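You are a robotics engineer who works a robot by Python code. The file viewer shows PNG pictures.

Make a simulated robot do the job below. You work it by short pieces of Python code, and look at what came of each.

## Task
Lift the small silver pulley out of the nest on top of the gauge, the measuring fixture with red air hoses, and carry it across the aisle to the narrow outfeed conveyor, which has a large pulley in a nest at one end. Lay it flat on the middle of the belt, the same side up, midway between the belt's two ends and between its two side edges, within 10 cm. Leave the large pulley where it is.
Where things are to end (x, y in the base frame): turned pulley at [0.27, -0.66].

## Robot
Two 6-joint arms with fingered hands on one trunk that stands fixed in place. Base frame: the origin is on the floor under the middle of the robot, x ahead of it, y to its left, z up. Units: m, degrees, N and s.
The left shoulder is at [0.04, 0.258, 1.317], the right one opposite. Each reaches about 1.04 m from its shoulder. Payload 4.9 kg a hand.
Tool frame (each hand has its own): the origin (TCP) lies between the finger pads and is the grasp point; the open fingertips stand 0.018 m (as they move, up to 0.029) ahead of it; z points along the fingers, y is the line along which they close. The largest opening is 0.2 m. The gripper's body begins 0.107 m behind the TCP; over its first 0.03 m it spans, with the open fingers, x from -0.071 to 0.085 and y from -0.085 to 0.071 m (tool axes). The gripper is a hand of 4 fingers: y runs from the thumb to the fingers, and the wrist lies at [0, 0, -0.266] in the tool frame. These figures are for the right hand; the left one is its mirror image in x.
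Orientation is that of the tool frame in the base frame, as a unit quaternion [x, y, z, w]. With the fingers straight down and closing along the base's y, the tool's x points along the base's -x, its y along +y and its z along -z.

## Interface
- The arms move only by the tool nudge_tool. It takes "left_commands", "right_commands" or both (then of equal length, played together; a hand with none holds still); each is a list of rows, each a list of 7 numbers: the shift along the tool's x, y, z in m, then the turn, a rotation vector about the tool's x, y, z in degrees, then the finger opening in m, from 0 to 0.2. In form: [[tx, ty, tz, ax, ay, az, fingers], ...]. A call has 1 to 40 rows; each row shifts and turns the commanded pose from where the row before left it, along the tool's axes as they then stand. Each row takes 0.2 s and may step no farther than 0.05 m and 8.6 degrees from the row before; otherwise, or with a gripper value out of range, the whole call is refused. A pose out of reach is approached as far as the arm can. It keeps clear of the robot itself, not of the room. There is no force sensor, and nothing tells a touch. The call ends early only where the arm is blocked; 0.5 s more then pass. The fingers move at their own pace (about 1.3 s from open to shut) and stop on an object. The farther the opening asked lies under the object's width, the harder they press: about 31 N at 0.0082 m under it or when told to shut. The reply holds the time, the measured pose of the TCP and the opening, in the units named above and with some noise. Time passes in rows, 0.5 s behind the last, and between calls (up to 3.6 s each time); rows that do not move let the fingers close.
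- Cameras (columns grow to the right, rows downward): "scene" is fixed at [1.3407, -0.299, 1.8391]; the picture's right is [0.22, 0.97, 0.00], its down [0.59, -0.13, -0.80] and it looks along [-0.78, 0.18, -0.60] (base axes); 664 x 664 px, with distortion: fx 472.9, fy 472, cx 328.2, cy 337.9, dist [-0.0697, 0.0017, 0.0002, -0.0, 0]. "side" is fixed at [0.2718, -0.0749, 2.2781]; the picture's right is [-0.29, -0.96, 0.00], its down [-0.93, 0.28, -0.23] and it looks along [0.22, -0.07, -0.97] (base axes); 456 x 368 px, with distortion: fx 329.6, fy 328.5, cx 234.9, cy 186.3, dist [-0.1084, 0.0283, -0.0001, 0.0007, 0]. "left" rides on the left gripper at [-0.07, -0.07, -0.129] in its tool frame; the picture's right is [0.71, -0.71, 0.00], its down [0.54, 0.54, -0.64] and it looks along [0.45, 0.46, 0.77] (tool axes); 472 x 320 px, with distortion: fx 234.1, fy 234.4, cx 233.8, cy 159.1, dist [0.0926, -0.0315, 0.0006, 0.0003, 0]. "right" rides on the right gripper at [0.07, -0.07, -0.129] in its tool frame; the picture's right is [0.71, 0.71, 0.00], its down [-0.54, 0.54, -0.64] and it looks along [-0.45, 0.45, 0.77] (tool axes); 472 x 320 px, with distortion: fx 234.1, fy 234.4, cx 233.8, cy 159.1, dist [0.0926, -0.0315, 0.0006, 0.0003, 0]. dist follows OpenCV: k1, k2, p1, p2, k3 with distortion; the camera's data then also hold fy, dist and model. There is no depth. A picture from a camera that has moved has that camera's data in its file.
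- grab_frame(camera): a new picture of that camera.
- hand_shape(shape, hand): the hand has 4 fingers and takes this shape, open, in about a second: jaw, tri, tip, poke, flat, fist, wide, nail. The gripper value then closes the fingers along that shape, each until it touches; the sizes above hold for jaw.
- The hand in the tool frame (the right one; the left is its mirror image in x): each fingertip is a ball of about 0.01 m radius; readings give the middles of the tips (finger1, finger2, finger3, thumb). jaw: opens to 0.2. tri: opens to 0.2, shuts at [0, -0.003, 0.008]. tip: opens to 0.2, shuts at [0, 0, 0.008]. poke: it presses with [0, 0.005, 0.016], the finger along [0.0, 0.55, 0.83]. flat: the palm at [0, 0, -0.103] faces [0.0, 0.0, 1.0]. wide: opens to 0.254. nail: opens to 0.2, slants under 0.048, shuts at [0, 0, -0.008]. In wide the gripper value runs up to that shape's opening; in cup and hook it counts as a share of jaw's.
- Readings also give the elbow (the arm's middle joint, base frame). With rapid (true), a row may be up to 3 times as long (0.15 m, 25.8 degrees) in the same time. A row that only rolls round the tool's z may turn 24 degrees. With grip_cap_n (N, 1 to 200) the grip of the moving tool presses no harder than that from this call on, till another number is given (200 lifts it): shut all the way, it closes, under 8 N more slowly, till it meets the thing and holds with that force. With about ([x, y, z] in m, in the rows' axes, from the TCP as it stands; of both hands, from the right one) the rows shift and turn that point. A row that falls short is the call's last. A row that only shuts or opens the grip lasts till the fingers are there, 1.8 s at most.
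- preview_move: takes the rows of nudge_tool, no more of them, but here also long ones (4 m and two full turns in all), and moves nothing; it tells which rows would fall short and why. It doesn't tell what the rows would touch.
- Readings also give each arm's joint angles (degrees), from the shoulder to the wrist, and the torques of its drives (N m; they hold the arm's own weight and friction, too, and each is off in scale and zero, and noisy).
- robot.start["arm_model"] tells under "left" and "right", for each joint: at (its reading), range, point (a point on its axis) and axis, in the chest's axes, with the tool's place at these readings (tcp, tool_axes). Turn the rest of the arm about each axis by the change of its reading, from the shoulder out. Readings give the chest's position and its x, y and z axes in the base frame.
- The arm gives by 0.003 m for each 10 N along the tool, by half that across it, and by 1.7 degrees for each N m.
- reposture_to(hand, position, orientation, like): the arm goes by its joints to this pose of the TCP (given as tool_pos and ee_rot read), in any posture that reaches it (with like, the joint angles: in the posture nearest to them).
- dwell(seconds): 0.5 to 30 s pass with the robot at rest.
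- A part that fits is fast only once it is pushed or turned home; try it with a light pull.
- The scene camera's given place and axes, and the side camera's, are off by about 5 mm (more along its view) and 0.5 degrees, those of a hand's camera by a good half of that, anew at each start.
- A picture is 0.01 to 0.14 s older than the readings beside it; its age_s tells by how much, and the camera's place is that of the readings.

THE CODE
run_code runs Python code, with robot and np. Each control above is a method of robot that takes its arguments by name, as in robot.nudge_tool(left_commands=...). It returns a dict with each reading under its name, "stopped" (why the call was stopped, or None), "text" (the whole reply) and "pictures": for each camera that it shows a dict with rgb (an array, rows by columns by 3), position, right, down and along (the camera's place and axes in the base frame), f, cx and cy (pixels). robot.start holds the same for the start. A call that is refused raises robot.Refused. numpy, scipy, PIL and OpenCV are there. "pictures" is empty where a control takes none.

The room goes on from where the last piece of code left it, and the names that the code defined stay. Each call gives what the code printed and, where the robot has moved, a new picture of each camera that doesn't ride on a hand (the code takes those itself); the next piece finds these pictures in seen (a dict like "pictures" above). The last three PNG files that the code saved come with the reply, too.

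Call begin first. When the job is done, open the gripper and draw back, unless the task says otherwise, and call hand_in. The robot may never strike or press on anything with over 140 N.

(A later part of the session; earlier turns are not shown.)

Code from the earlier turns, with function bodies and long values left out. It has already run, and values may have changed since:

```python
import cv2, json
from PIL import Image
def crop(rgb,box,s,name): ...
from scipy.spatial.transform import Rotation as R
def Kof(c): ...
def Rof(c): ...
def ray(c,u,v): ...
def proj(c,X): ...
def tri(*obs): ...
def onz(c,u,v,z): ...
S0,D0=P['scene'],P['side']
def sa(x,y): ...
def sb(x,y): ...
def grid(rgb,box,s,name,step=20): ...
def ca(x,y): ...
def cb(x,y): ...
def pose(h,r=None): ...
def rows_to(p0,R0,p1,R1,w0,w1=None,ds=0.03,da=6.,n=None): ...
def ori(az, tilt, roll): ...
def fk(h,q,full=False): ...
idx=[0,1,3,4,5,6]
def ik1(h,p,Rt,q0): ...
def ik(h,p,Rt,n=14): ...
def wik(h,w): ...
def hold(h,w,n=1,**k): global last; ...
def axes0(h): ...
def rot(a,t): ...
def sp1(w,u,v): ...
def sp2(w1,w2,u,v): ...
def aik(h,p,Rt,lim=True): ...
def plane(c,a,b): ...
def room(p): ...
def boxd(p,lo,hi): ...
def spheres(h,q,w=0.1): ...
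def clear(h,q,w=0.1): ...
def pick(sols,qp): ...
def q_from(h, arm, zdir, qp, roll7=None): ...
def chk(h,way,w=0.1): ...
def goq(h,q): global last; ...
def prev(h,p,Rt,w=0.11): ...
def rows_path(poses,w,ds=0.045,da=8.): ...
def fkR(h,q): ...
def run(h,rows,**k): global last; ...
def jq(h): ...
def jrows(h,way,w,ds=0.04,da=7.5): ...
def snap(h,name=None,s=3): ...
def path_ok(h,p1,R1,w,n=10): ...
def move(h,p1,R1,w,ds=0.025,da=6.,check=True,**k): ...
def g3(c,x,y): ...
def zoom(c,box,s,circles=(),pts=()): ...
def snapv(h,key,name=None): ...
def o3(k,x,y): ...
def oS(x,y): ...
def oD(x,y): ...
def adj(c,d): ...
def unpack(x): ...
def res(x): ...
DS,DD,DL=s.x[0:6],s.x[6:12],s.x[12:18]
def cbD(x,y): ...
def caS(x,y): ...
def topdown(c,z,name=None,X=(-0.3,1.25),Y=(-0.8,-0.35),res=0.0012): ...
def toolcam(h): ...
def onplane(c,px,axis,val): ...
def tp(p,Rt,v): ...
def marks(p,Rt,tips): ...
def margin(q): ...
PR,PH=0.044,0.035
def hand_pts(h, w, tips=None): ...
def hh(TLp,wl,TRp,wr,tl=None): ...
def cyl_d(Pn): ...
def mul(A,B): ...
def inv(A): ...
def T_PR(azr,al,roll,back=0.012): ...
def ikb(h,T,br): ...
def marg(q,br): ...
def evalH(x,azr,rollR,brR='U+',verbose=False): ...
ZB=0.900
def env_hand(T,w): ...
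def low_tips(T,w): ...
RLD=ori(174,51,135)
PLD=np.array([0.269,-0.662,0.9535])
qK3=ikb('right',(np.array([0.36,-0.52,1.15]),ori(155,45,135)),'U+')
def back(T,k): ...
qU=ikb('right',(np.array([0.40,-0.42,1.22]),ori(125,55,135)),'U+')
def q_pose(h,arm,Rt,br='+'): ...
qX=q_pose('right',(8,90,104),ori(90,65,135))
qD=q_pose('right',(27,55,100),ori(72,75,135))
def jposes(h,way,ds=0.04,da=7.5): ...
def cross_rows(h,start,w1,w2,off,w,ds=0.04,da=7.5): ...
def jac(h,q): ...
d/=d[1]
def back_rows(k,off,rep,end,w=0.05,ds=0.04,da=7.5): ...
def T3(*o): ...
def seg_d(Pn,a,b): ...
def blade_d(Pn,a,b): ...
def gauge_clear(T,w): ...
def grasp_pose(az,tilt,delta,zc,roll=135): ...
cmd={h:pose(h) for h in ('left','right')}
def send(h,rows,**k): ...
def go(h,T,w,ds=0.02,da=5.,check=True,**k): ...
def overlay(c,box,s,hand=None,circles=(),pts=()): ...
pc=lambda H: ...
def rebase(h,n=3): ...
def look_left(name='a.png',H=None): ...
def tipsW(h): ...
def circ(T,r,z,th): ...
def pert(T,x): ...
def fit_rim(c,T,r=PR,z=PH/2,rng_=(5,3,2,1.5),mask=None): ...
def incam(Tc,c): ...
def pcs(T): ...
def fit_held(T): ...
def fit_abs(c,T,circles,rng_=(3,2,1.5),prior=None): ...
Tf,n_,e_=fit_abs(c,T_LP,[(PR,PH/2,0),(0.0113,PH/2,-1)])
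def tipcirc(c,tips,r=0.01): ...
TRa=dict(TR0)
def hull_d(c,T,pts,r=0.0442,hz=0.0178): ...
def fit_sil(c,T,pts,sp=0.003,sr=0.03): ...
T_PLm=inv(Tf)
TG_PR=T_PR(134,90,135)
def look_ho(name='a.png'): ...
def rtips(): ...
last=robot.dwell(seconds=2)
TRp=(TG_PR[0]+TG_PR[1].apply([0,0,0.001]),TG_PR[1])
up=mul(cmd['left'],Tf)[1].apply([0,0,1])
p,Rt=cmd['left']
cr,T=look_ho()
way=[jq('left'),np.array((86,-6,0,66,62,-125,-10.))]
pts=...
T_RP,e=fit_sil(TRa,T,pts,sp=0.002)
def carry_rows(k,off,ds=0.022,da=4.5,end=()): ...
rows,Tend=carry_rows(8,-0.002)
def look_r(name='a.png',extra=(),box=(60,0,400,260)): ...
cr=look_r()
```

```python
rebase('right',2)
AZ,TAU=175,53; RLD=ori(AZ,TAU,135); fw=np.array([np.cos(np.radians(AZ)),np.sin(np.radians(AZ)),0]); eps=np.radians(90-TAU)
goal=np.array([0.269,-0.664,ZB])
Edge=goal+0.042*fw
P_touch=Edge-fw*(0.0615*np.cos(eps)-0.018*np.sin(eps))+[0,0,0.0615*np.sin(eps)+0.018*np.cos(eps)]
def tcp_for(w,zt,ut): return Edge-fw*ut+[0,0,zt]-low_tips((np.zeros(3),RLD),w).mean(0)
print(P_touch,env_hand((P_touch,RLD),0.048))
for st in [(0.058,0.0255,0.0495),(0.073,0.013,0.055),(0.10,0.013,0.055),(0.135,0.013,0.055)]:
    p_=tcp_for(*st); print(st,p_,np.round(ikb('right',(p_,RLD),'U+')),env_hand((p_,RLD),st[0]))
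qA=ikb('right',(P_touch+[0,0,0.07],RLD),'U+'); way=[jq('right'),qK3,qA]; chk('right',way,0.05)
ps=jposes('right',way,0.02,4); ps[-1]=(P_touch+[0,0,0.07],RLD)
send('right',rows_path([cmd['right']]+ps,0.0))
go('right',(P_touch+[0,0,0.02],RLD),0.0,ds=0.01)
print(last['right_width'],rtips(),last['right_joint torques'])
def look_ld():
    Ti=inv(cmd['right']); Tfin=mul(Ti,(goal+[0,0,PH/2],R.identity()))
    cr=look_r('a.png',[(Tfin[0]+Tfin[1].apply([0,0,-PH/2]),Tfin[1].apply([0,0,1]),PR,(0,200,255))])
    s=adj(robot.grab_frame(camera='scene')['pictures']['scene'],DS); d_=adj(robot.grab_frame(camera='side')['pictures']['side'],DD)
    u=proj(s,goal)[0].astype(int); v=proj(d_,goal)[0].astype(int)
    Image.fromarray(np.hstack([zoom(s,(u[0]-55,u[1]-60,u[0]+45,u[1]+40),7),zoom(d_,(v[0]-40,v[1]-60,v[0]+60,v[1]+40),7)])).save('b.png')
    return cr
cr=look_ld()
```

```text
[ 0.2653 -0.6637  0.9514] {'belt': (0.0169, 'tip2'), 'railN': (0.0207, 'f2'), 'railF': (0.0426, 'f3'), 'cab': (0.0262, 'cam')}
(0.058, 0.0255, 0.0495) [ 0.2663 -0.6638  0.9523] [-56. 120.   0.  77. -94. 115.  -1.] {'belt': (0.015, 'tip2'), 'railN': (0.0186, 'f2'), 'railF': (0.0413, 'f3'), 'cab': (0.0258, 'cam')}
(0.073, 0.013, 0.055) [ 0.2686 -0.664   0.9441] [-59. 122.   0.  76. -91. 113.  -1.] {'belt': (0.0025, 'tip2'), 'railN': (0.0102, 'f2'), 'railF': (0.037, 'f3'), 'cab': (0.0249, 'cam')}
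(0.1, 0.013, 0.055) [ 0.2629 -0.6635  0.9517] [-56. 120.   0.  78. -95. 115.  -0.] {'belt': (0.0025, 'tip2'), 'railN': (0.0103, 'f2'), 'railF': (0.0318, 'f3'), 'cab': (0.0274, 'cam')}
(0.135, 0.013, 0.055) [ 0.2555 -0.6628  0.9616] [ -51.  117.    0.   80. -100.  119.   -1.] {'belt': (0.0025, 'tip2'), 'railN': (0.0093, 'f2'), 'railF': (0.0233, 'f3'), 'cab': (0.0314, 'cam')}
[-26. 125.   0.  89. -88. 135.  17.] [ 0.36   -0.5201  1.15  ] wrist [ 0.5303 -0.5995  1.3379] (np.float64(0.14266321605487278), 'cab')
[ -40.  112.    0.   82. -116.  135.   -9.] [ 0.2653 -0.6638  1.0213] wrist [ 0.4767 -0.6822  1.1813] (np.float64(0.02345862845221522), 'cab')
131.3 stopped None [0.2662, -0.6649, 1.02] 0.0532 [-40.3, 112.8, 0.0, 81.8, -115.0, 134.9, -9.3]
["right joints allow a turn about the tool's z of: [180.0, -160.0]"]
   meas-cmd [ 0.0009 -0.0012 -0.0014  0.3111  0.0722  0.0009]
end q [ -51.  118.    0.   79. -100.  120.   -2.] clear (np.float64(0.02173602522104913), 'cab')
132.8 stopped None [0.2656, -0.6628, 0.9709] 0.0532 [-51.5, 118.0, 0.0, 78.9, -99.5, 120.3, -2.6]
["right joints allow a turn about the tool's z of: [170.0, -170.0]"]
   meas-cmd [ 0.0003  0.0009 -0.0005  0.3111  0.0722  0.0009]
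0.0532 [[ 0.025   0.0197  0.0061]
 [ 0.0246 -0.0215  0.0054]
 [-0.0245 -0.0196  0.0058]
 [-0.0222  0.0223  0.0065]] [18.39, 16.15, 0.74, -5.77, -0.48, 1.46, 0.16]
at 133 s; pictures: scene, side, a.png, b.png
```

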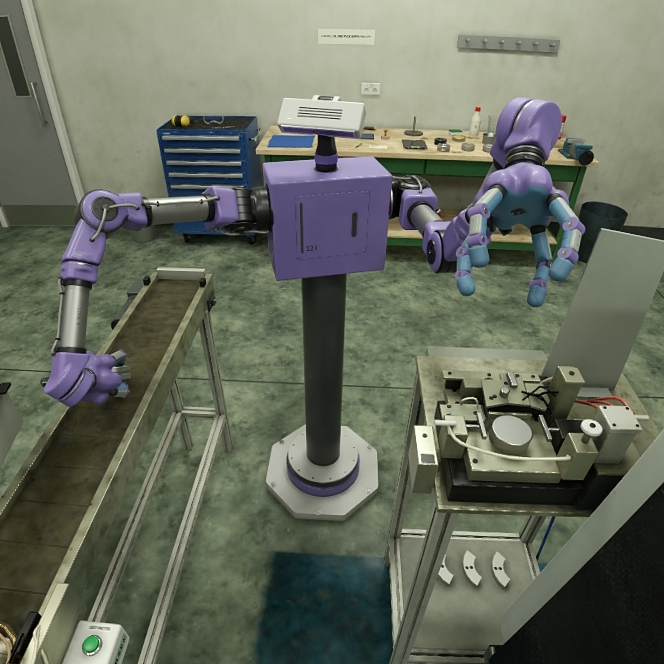

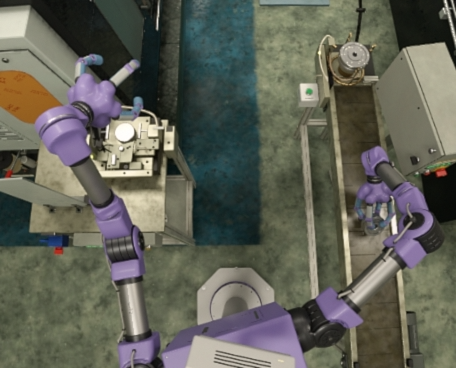

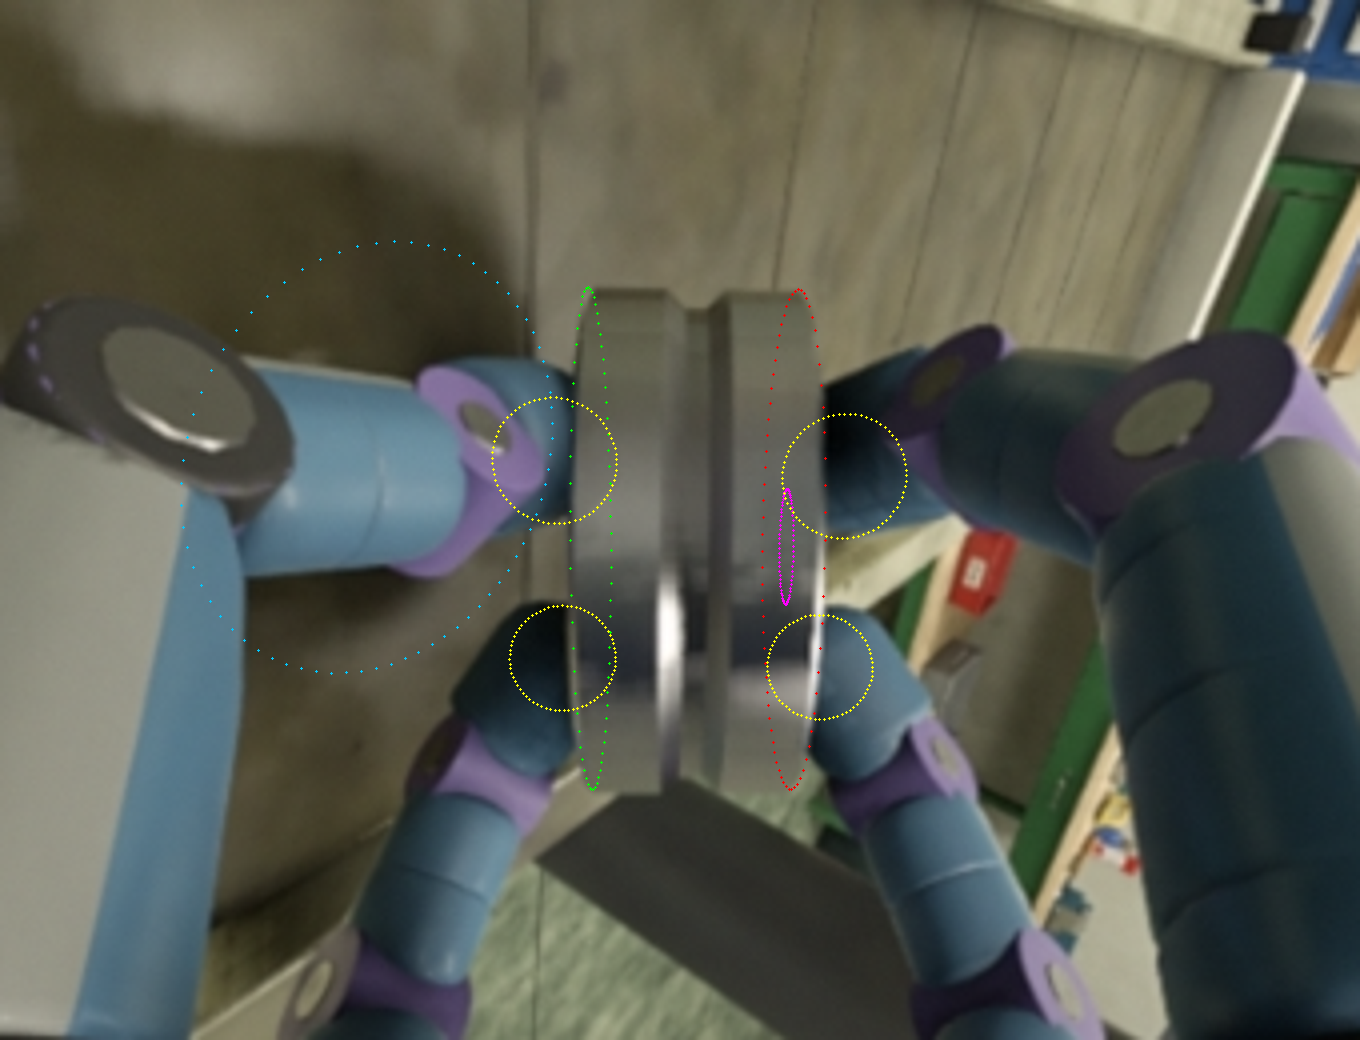

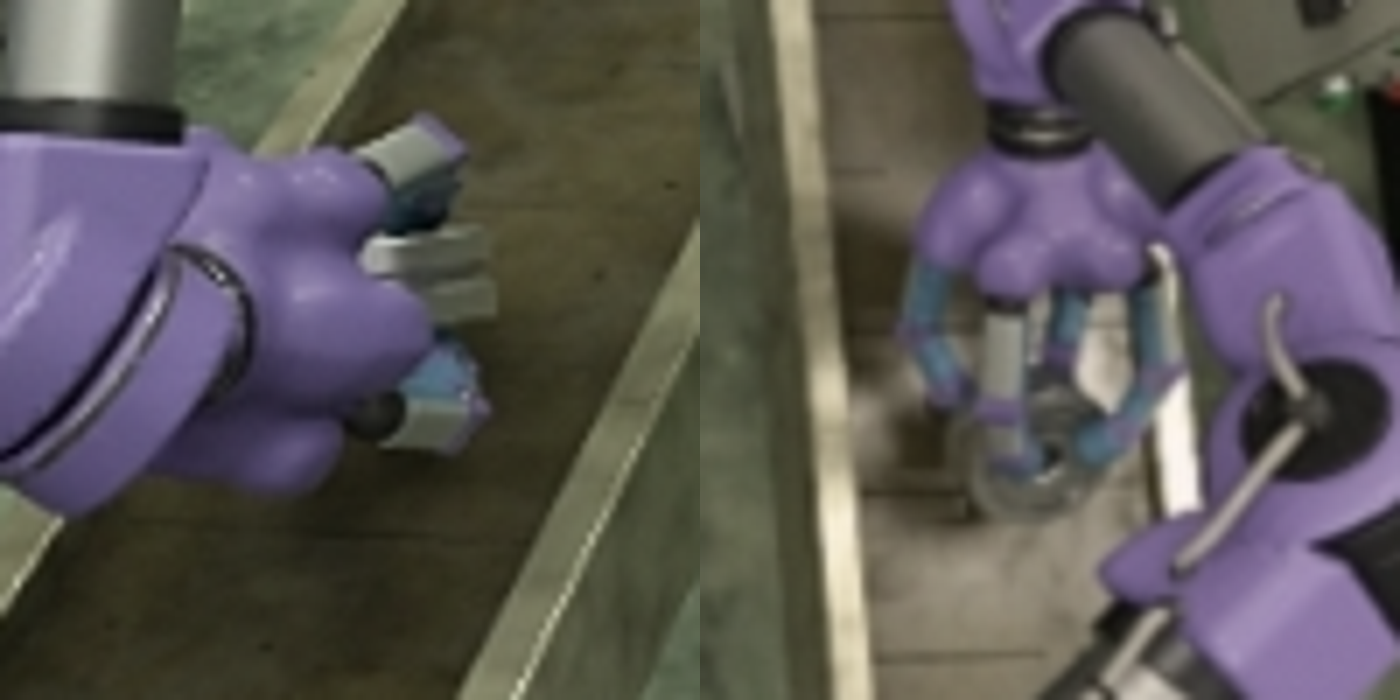

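```python
import io,contextlib
def quiet(f,*a,**k):
    with contextlib.redirect_stdout(io.StringIO()): return f(*a,**k)
quiet(go,'right',(P_touch+[0,0,0.009],RLD),0.0,ds=0.004,check=False)
tq=np.array(last['right_joint torques']); Jv=jac('right',jq('right'))[2]; print('dz/dq',Jv)
for dz in (0.007,0.005,0.003,0.001,-0.001,-0.003,-0.005):
    quiet(go,'right',(P_touch+[0,0,dz],RLD),0.0,ds=0.002,check=False)
    dt=(np.array(last['right_joint torques'])-tq)[idx]; F=-(Jv@dt)/(Jv@Jv)
    print(dz,last['right_tool_pos'],np.round(dt,2),'upward force about %.1f N'%F)
    if F>4: break
dz_touch=dz
cr=look_ld()
```

```text
dz/dq [ 0.2249  0.2383 -0.0848 -0.025   0.1271  0.    ]
0.007 [0.2663, -0.6631, 0.9585] [-0.06 -0.56  0.21 -0.01  0.07  0.  ] upward force about 1.2 N
0.005 [0.265, -0.6635, 0.9581] [-0.41 -0.3   0.07 -0.03  0.01  0.04] upward force about 1.3 N
0.003 [0.2659, -0.6642, 0.9553] [-0.31  0.09  0.2  -0.04  0.01 -0.11] upward force about 0.5 N
0.001 [0.2635, -0.6642, 0.9534] [-0.57  0.3  -0.45  0.03 -0.15 -0.07] upward force about 0.3 N
-0.001 [0.2653, -0.6642, 0.9523] [-0.94 -0.99 -0.16  0.17 -0.74 -0.02] upward force about 4.1 N
at 138 s; pictures: scene, side, a.png, b.png
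```

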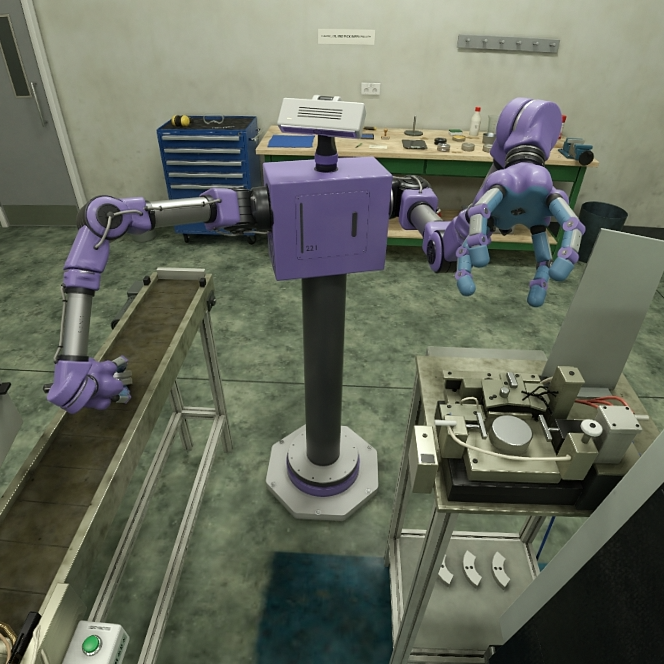

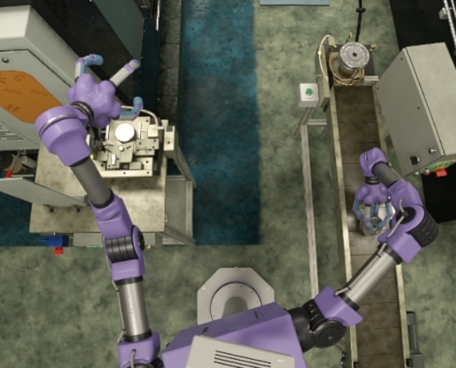

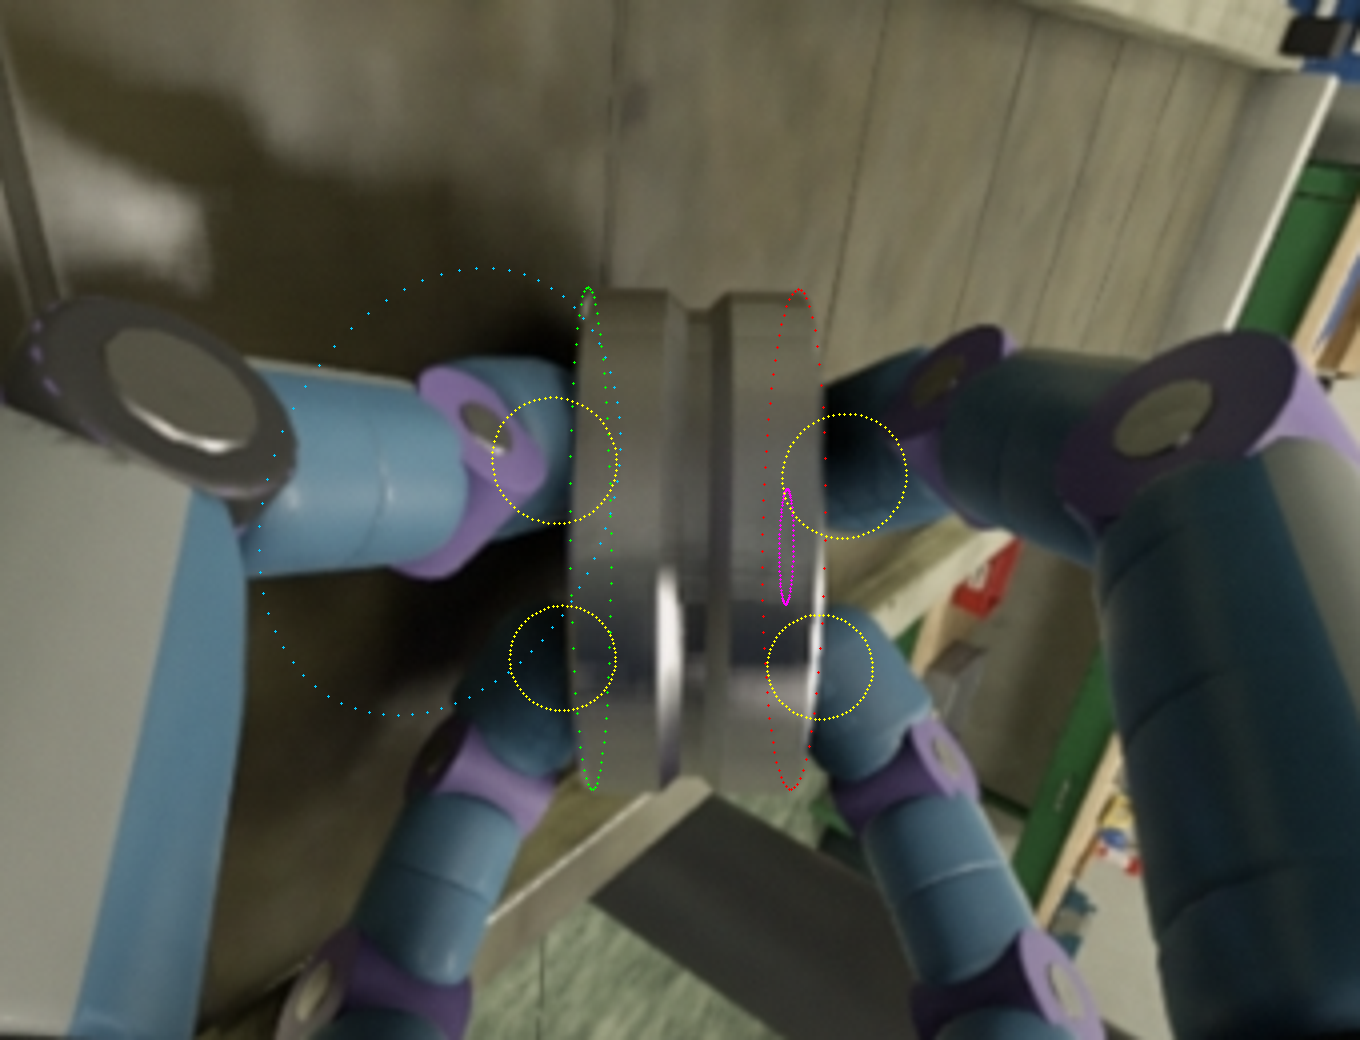

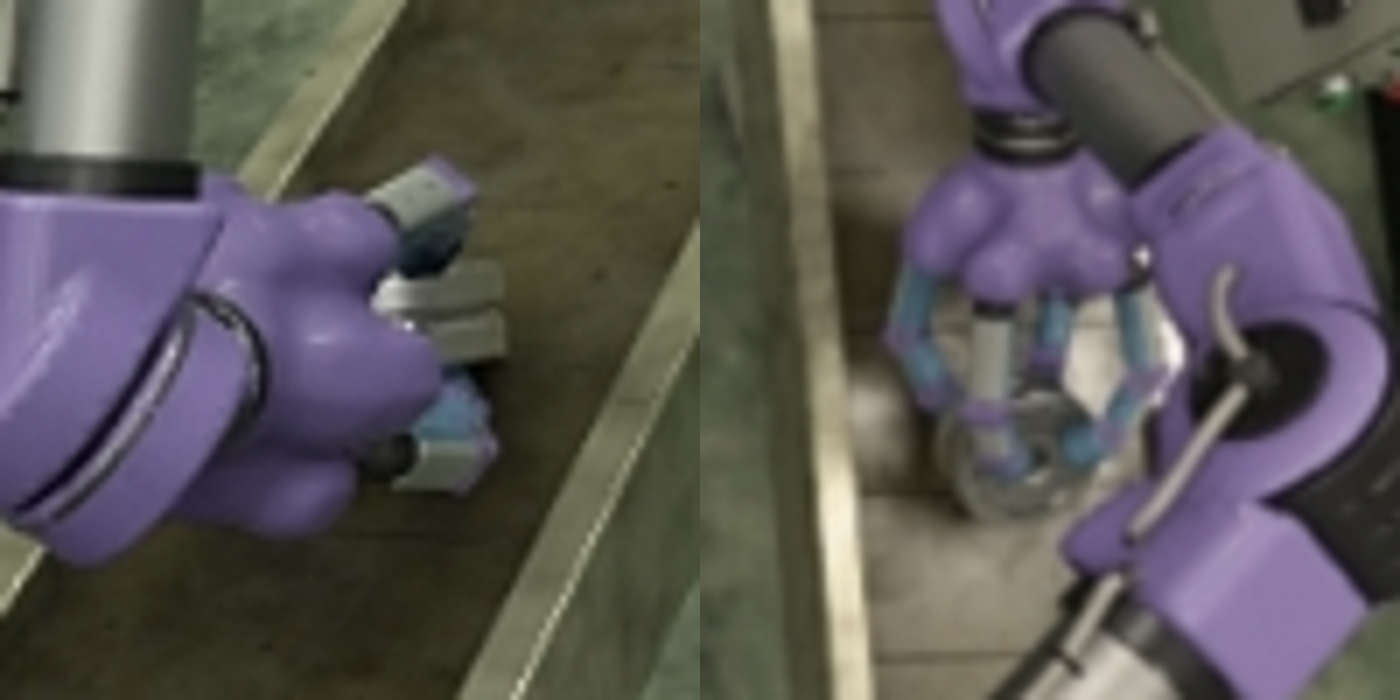

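```python
def stage(w,zt,ut,n=2):
    p_=tcp_for(w,zt,ut); quiet(send,'right',rows_to(*cmd['right'],p_,RLD,w,n=n))
    dt=(np.array(last['right_joint torques'])-tq)[idx]
    print(w,last['stopped'],last['right_width'],last['right_tool_pos'],'low tips z',np.sort(tipsW('right')[:,2])[:2]-ZB,'F %.1f'%(-(Jv@dt)/(Jv@Jv)))
stage(0.057,0.0255,0.0495)
stage(0.062,0.0215,0.0515)
stage(0.067,0.0175,0.0535,3)
stage(0.072,0.0135,0.055,3)
print(rtips())
cr=look_ld()
```

```text
0.057 None 0.0571 [0.2677, -0.6641, 0.9527] low tips z [0.0268 0.0284] F 7.3
0.062 None 0.0635 [0.2674, -0.6632, 0.9493] low tips z [0.0243 0.0249] F 6.4
0.067 None 0.0644 [0.2672, -0.6642, 0.9473] low tips z [0.0209 0.0212] F 7.3
0.072 None 0.0711 [0.2678, -0.6649, 0.9441] low tips z [0.0148 0.0157] F 5.2
[[ 0.027   0.0239  0.0054]
 [ 0.0254 -0.0237  0.0039]
 [-0.0314 -0.0266  0.0056]
 [-0.0311  0.0311  0.0071]]
at 143 s; pictures: scene, side, a.png, b.png
```

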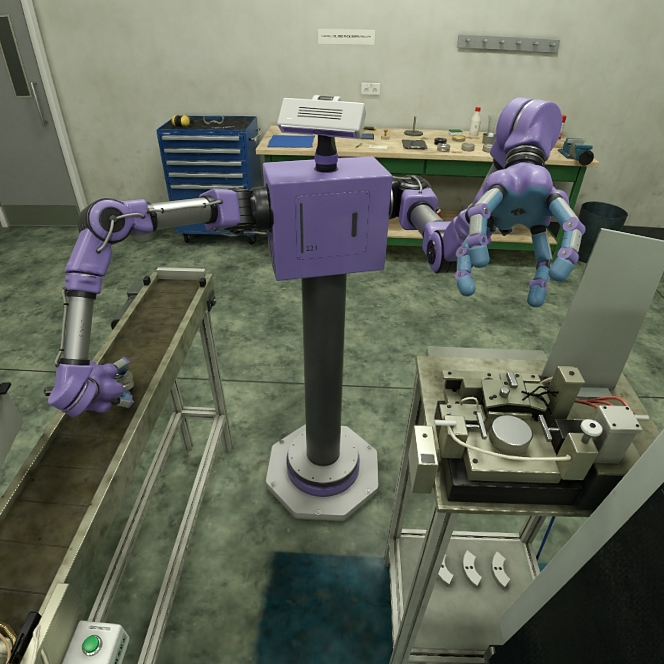

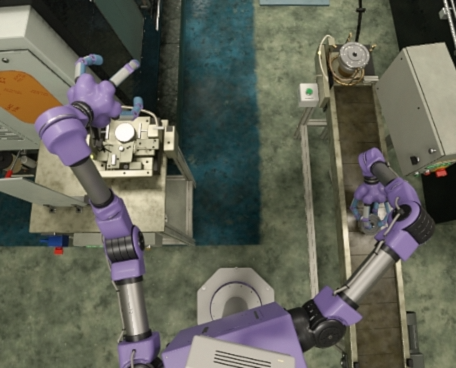

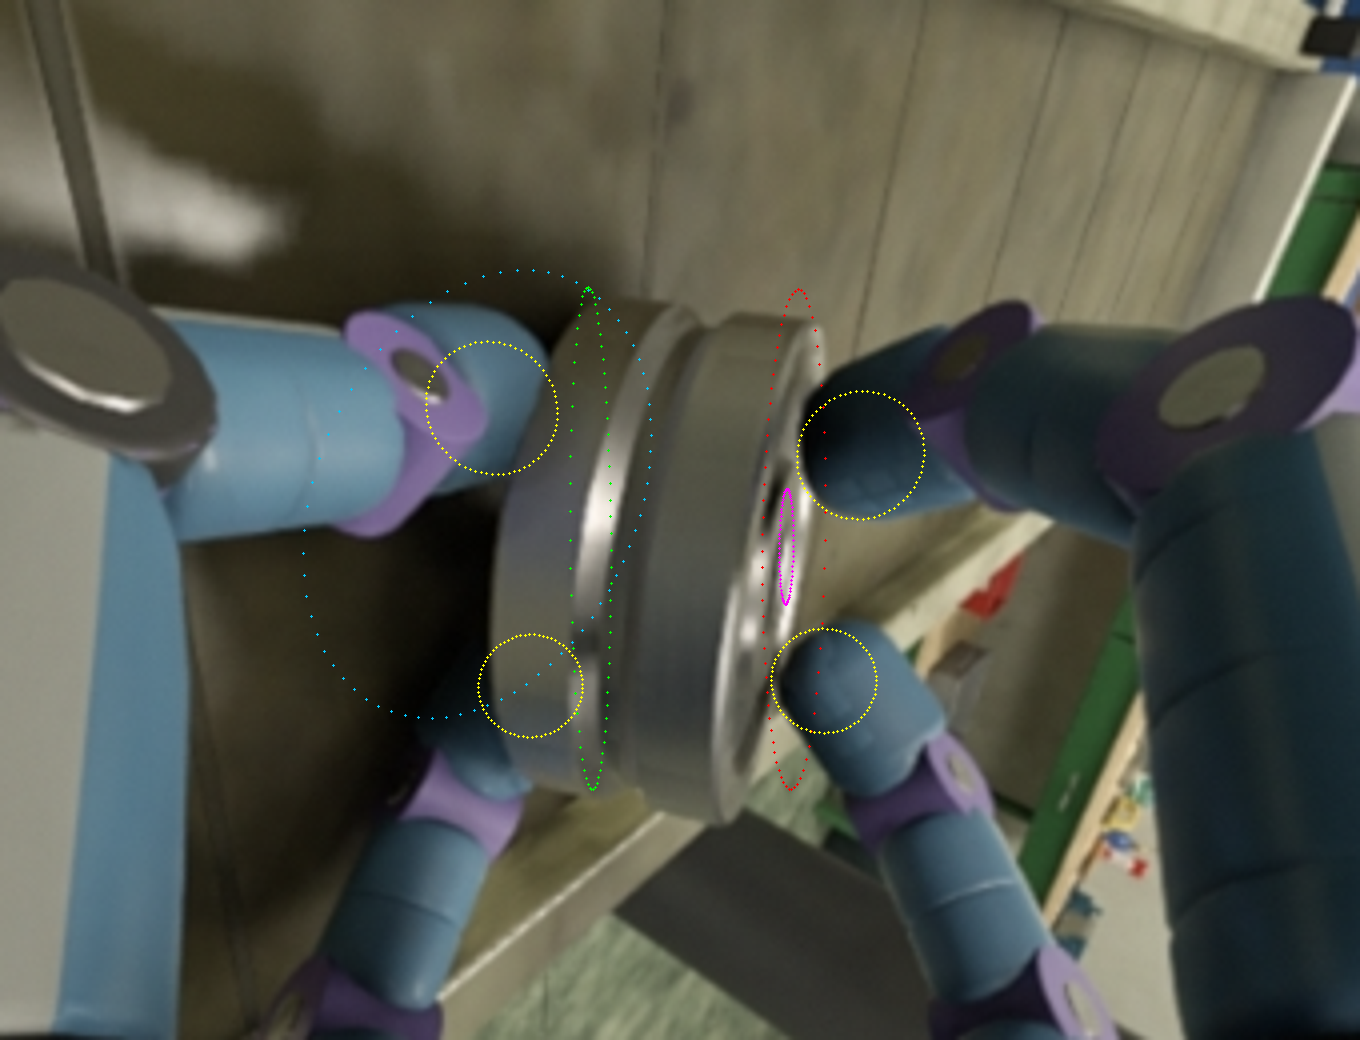

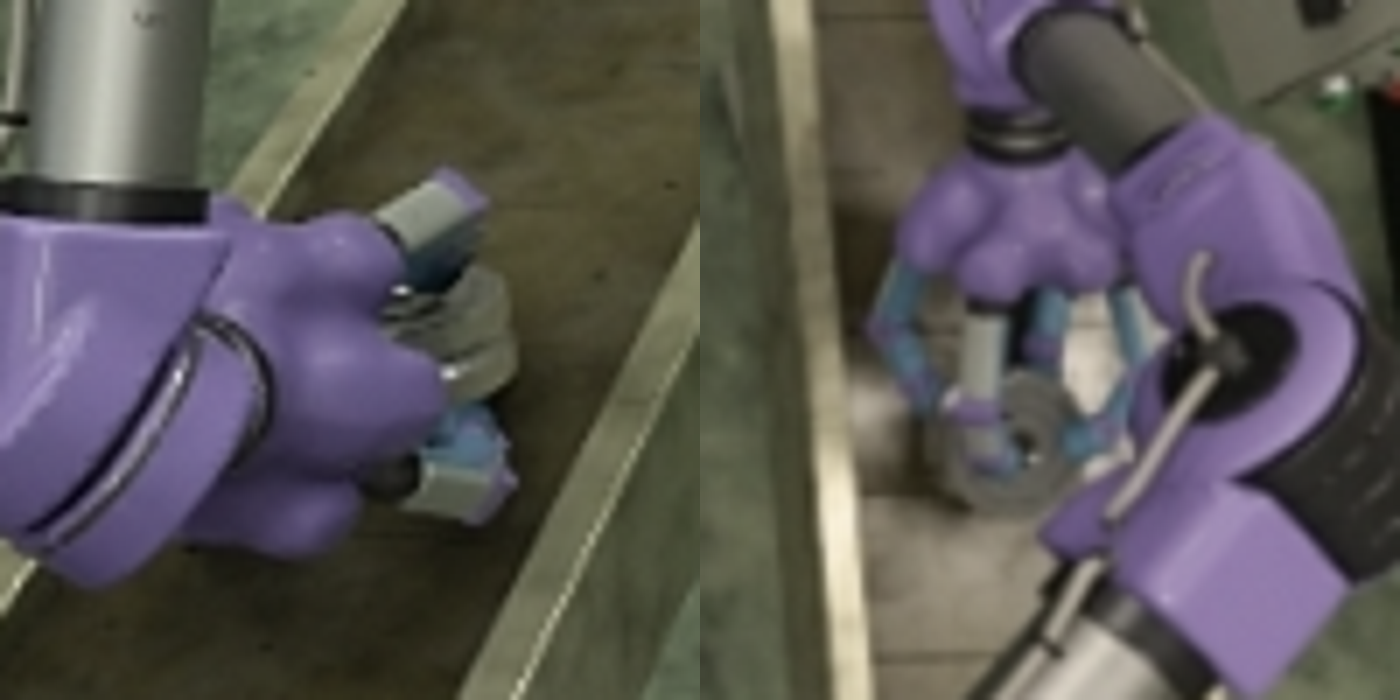

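```python
fr=[]
for w in (0.077,0.082,0.087,0.092,0.097,0.102):
    stage(w,0.012,0.055,2); print('    lateral',np.round(rtips()[2:,1],4))
    fr.append(cv2.resize(robot.grab_frame(camera='right')['pictures']['right']['rgb'][20:240,100:340],(460,422),interpolation=cv2.INTER_CUBIC))
Image.fromarray(np.vstack([np.hstack(fr[:3]),np.hstack(fr[3:])])).save('c.png')
```

```text
0.077 None 0.0714 [0.2661, -0.6639, 0.9444] low tips z [0.0189 0.0195] F 4.1
    lateral [-0.0245  0.0289]
0.082 None 0.0815 [0.2671, -0.6637, 0.946] low tips z [0.0163 0.0165] F 7.0
    lateral [-0.0287  0.0328]
0.087 None 0.0843 [0.2651, -0.6629, 0.9472] low tips z [0.0122 0.0143] F 4.9
    lateral [-0.0375  0.0359]
0.092 None 0.0914 [0.2638, -0.6644, 0.9484] low tips z [0.0112 0.0123] F 8.2
    lateral [-0.039   0.0389]
0.097 None 0.0987 [0.264, -0.6634, 0.9497] low tips z [0.0111 0.0117] F 7.8
    lateral [-0.0424  0.0417]
0.102 None 0.1027 [0.2622, -0.6626, 0.9516] low tips z [0.011  0.0125] F 7.1
    lateral [-0.045   0.0426]
at 150 s; pictures: scene, side, c.png
```

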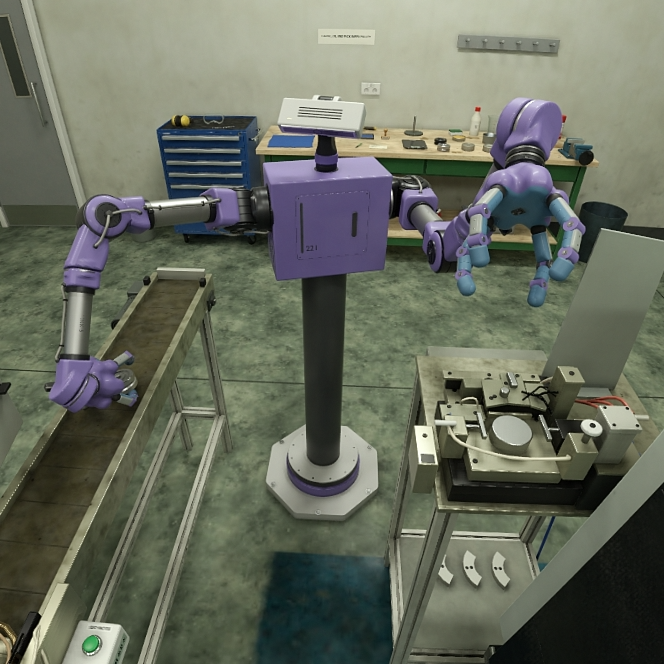

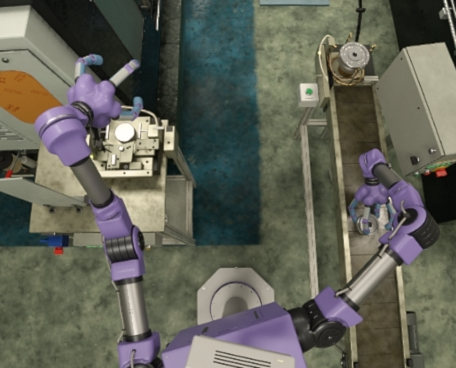

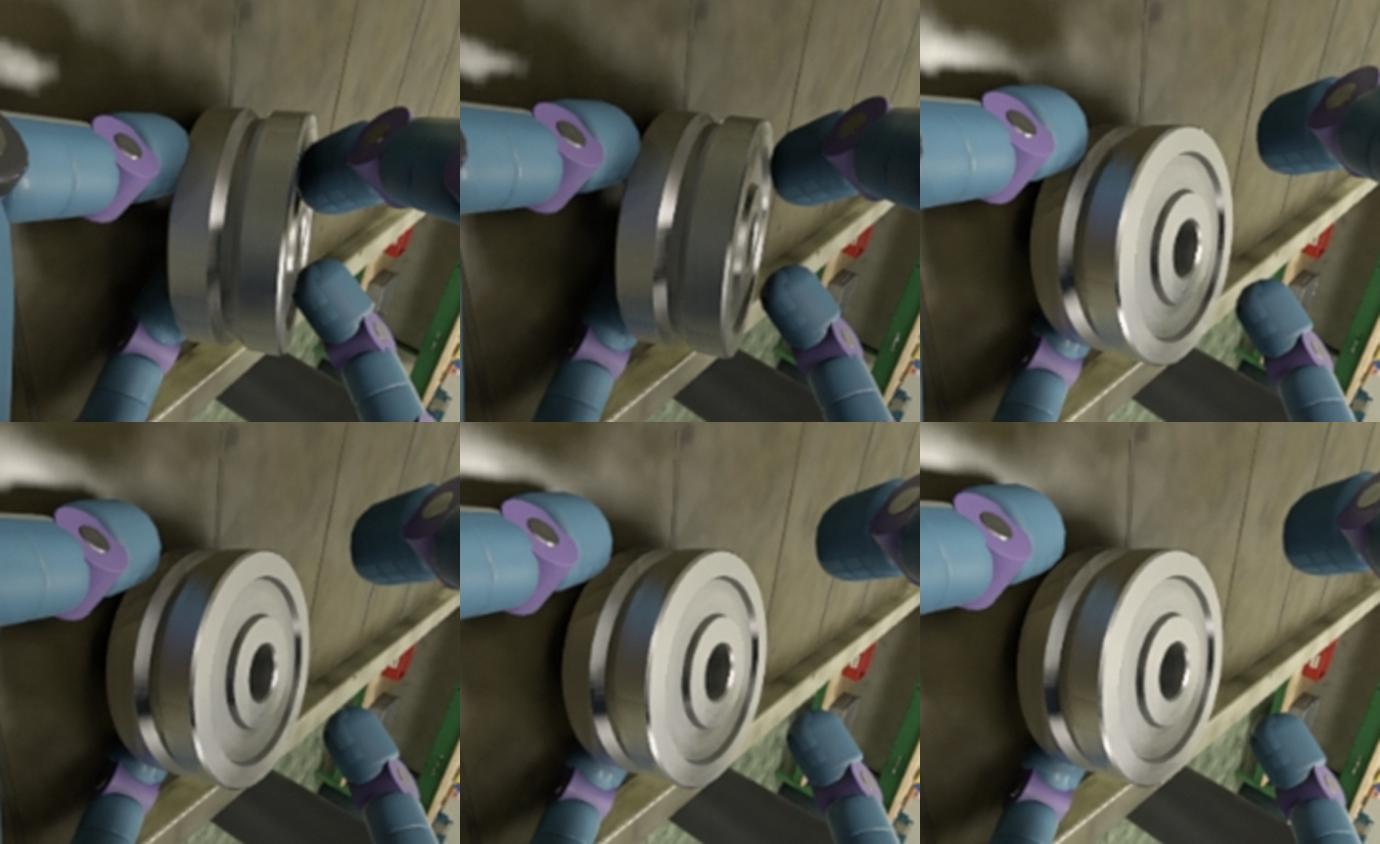

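```python
for w in (0.110,0.120,0.132): stage(w,0.0135,0.055,2)
p,Rt=cmd['right']
go('right',(p+[0,0,0.055]-0.01*fw,Rt),0.132,ds=0.008)
c=snapv('right','fin'); c['cx']=TRa['cx']; c['cy']=TRa['cy']
Tf0=(goal+0.012*fw+[0,0,PH/2],R.identity())
Image.fromarray(zoom(c,(60,0,400,260),4,pcs(Tf0))).save('a.png')
```

```text
0.11 None 0.1137 [0.261, -0.6635, 0.9563] low tips z [0.0135 0.0137] F 6.9
0.12 None 0.124 [0.2591, -0.6628, 0.958] low tips z [0.0122 0.0124] F 6.2
0.132 None 0.1349 [0.2569, -0.6642, 0.9609] low tips z [0.0116 0.0124] F 6.4
end q [ -41.  113.    0.   82. -114.  133.   -8.] clear (np.float64(-0.012), 'conv')
154.5 stopped None [0.2672, -0.6647, 1.0165] 0.1312 [-41.4, 113.4, 0.0, 81.7, -113.3, 133.3, -8.1]
["right joints allow a turn about the tool's z of: [180.0, -160.0]"]
   meas-cmd [ 0.0011 -0.001   0.0003  0.0369  0.1201  0.0188]
at 155 s; pictures: scene, side, a.png
```

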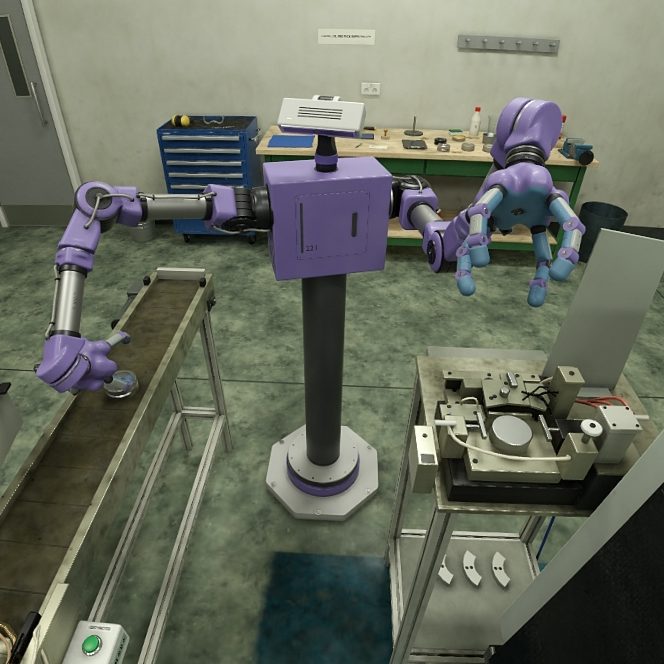

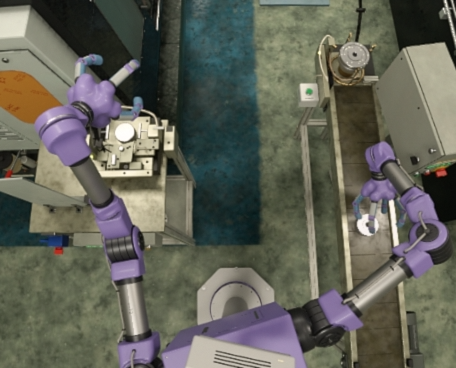

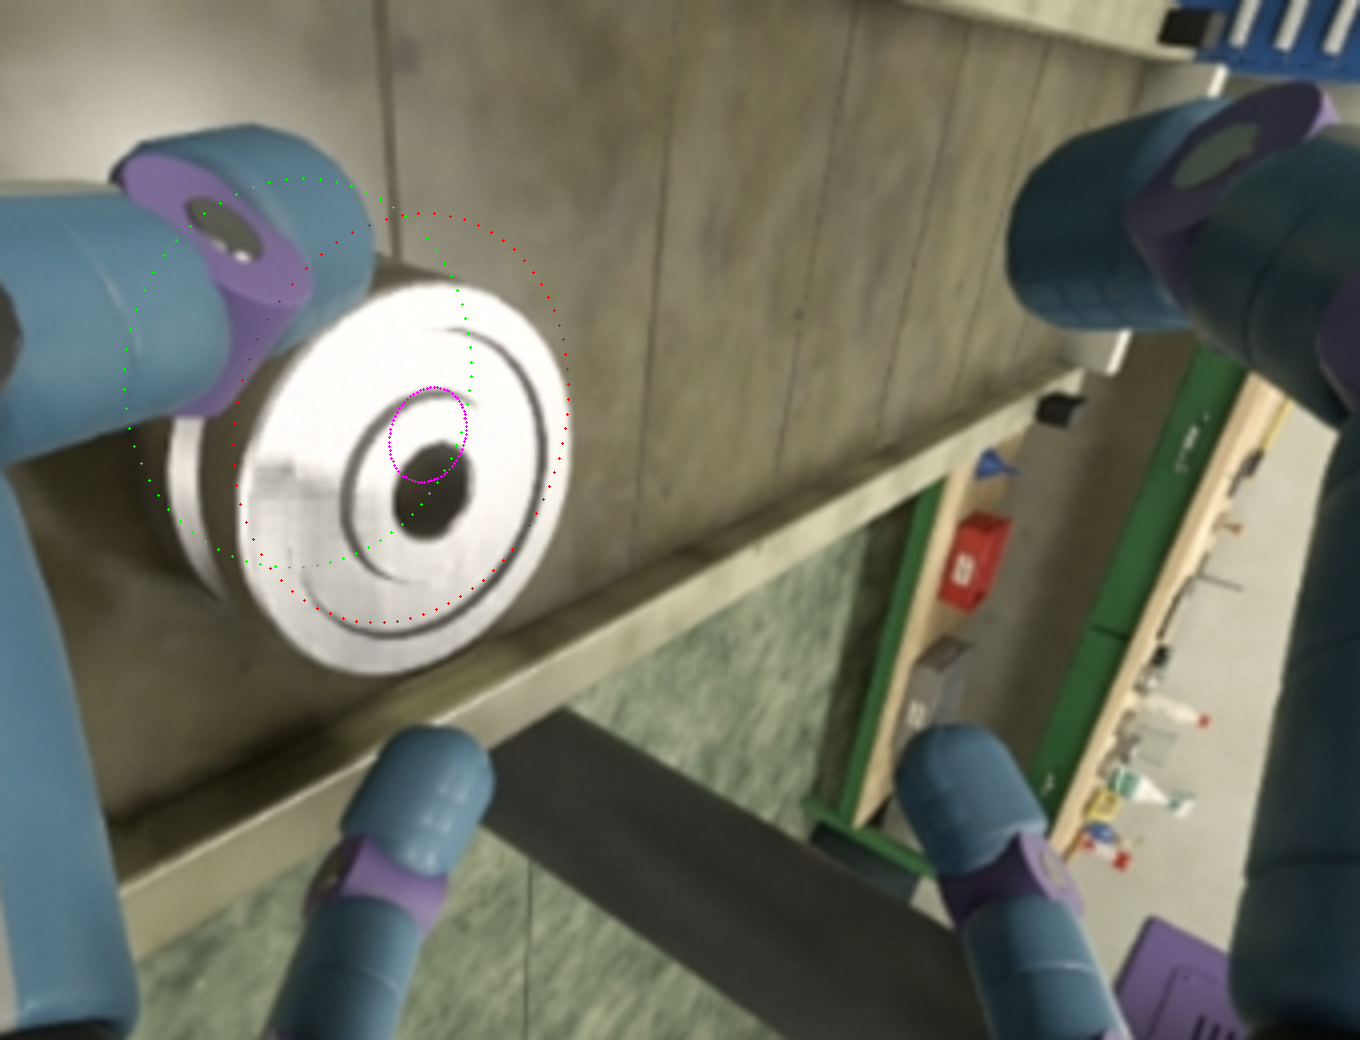

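```python
h1=onz(c,60+432.5/4-.5,490.5/4-.5,ZB+PH)
Tfin,n_,e_=fit_rim(c,(h1-[0,0,PH/2],R.identity()),rng_=(3,2,1.5))
print('hand cam',h1,Tfin[0],'tilt',np.degrees(np.arccos(Tfin[1].apply([0,0,1])[2])),n_,e_)
qEnd=ikb('right',(np.array([0.42,-0.44,1.30]),ori(120,30,135)),'U+')
way=[jq('right'),qK3,qEnd]; chk('right',way,0.132)
send('right',rows_path([cmd['right']]+jposes('right',way,0.03,6),0.132))
hold('right',0.2); hold('left',0.2); last=robot.dwell(seconds=2)
s=adj(robot.grab_frame(camera='scene')['pictures']['scene'],DS); d_=adj(robot.grab_frame(camera='side')['pictures']['side'],DD)
tg=np.array([0.27,-0.66,ZB+PH]); u=proj(s,tg)[0].astype(int); v=proj(d_,tg)[0].astype(int)
Tl=(h1-[0,0,PH/2],R.identity())
Image.fromarray(np.hstack([zoom(s,(u[0]-45,u[1]-45,u[0]+45,u[1]+45),7,pcs(Tl)[:1],[(tg,(0,255,0))]),zoom(d_,(v[0]-45,v[1]-45,v[0]+45,v[1]+45),7,pcs(Tl)[:1],[(tg,(0,255,0))])])).save('a.png')
print('off target',np.linalg.norm(h1[:2]-tg[:2]),'room',room(h1))
up4=lambda a,b:cv2.resize(a[b[1]:b[3],b[0]:b[2]],None,fx=4,fy=4,interpolation=cv2.INTER_CUBIC)
Image.fromarray(np.vstack([np.hstack([up4(D0['rgb'],(290,20,456,190)),up4(d_['rgb'],(290,20,456,190))]),np.hstack([up4(S0['rgb'],(440,350,606,500)),up4(s['rgb'],(440,350,606,500))])])).save('b.png')
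```

```text
hand cam [ 0.2603 -0.6505  0.935 ] [ 0.2614 -0.6514  0.9199] tilt 0.47115812786751593 86 0.0876384182676224
[-26. 125.   0.  89. -88. 135.  17.] [ 0.36   -0.5201  1.15  ] wrist [ 0.5303 -0.5995  1.3379] (np.float64(0.022728241535680996), 'cab')
[ -4. 129.   0.  93. -66. 122.  66.] [ 0.42   -0.4401  1.3   ] wrist [ 0.4864 -0.5551  1.5301] (np.float64(0.14266321605487278), 'cab')
158.1 stopped None [0.4212, -0.4431, 1.3] 0.1312 [-4.1, 129.1, 0.0, 92.8, -66.5, 121.9, 65.5]
["right joints allow a turn about the tool's z of: [100.0, -230.0]"]
   meas-cmd [ 0.0012 -0.003   0.      0.1228  0.0939  0.2551]
off target 0.013518713183381863 room [ 0.4373 -0.5475  0.935 ]
at 163 s; pictures: scene, side, a.png, b.png
```

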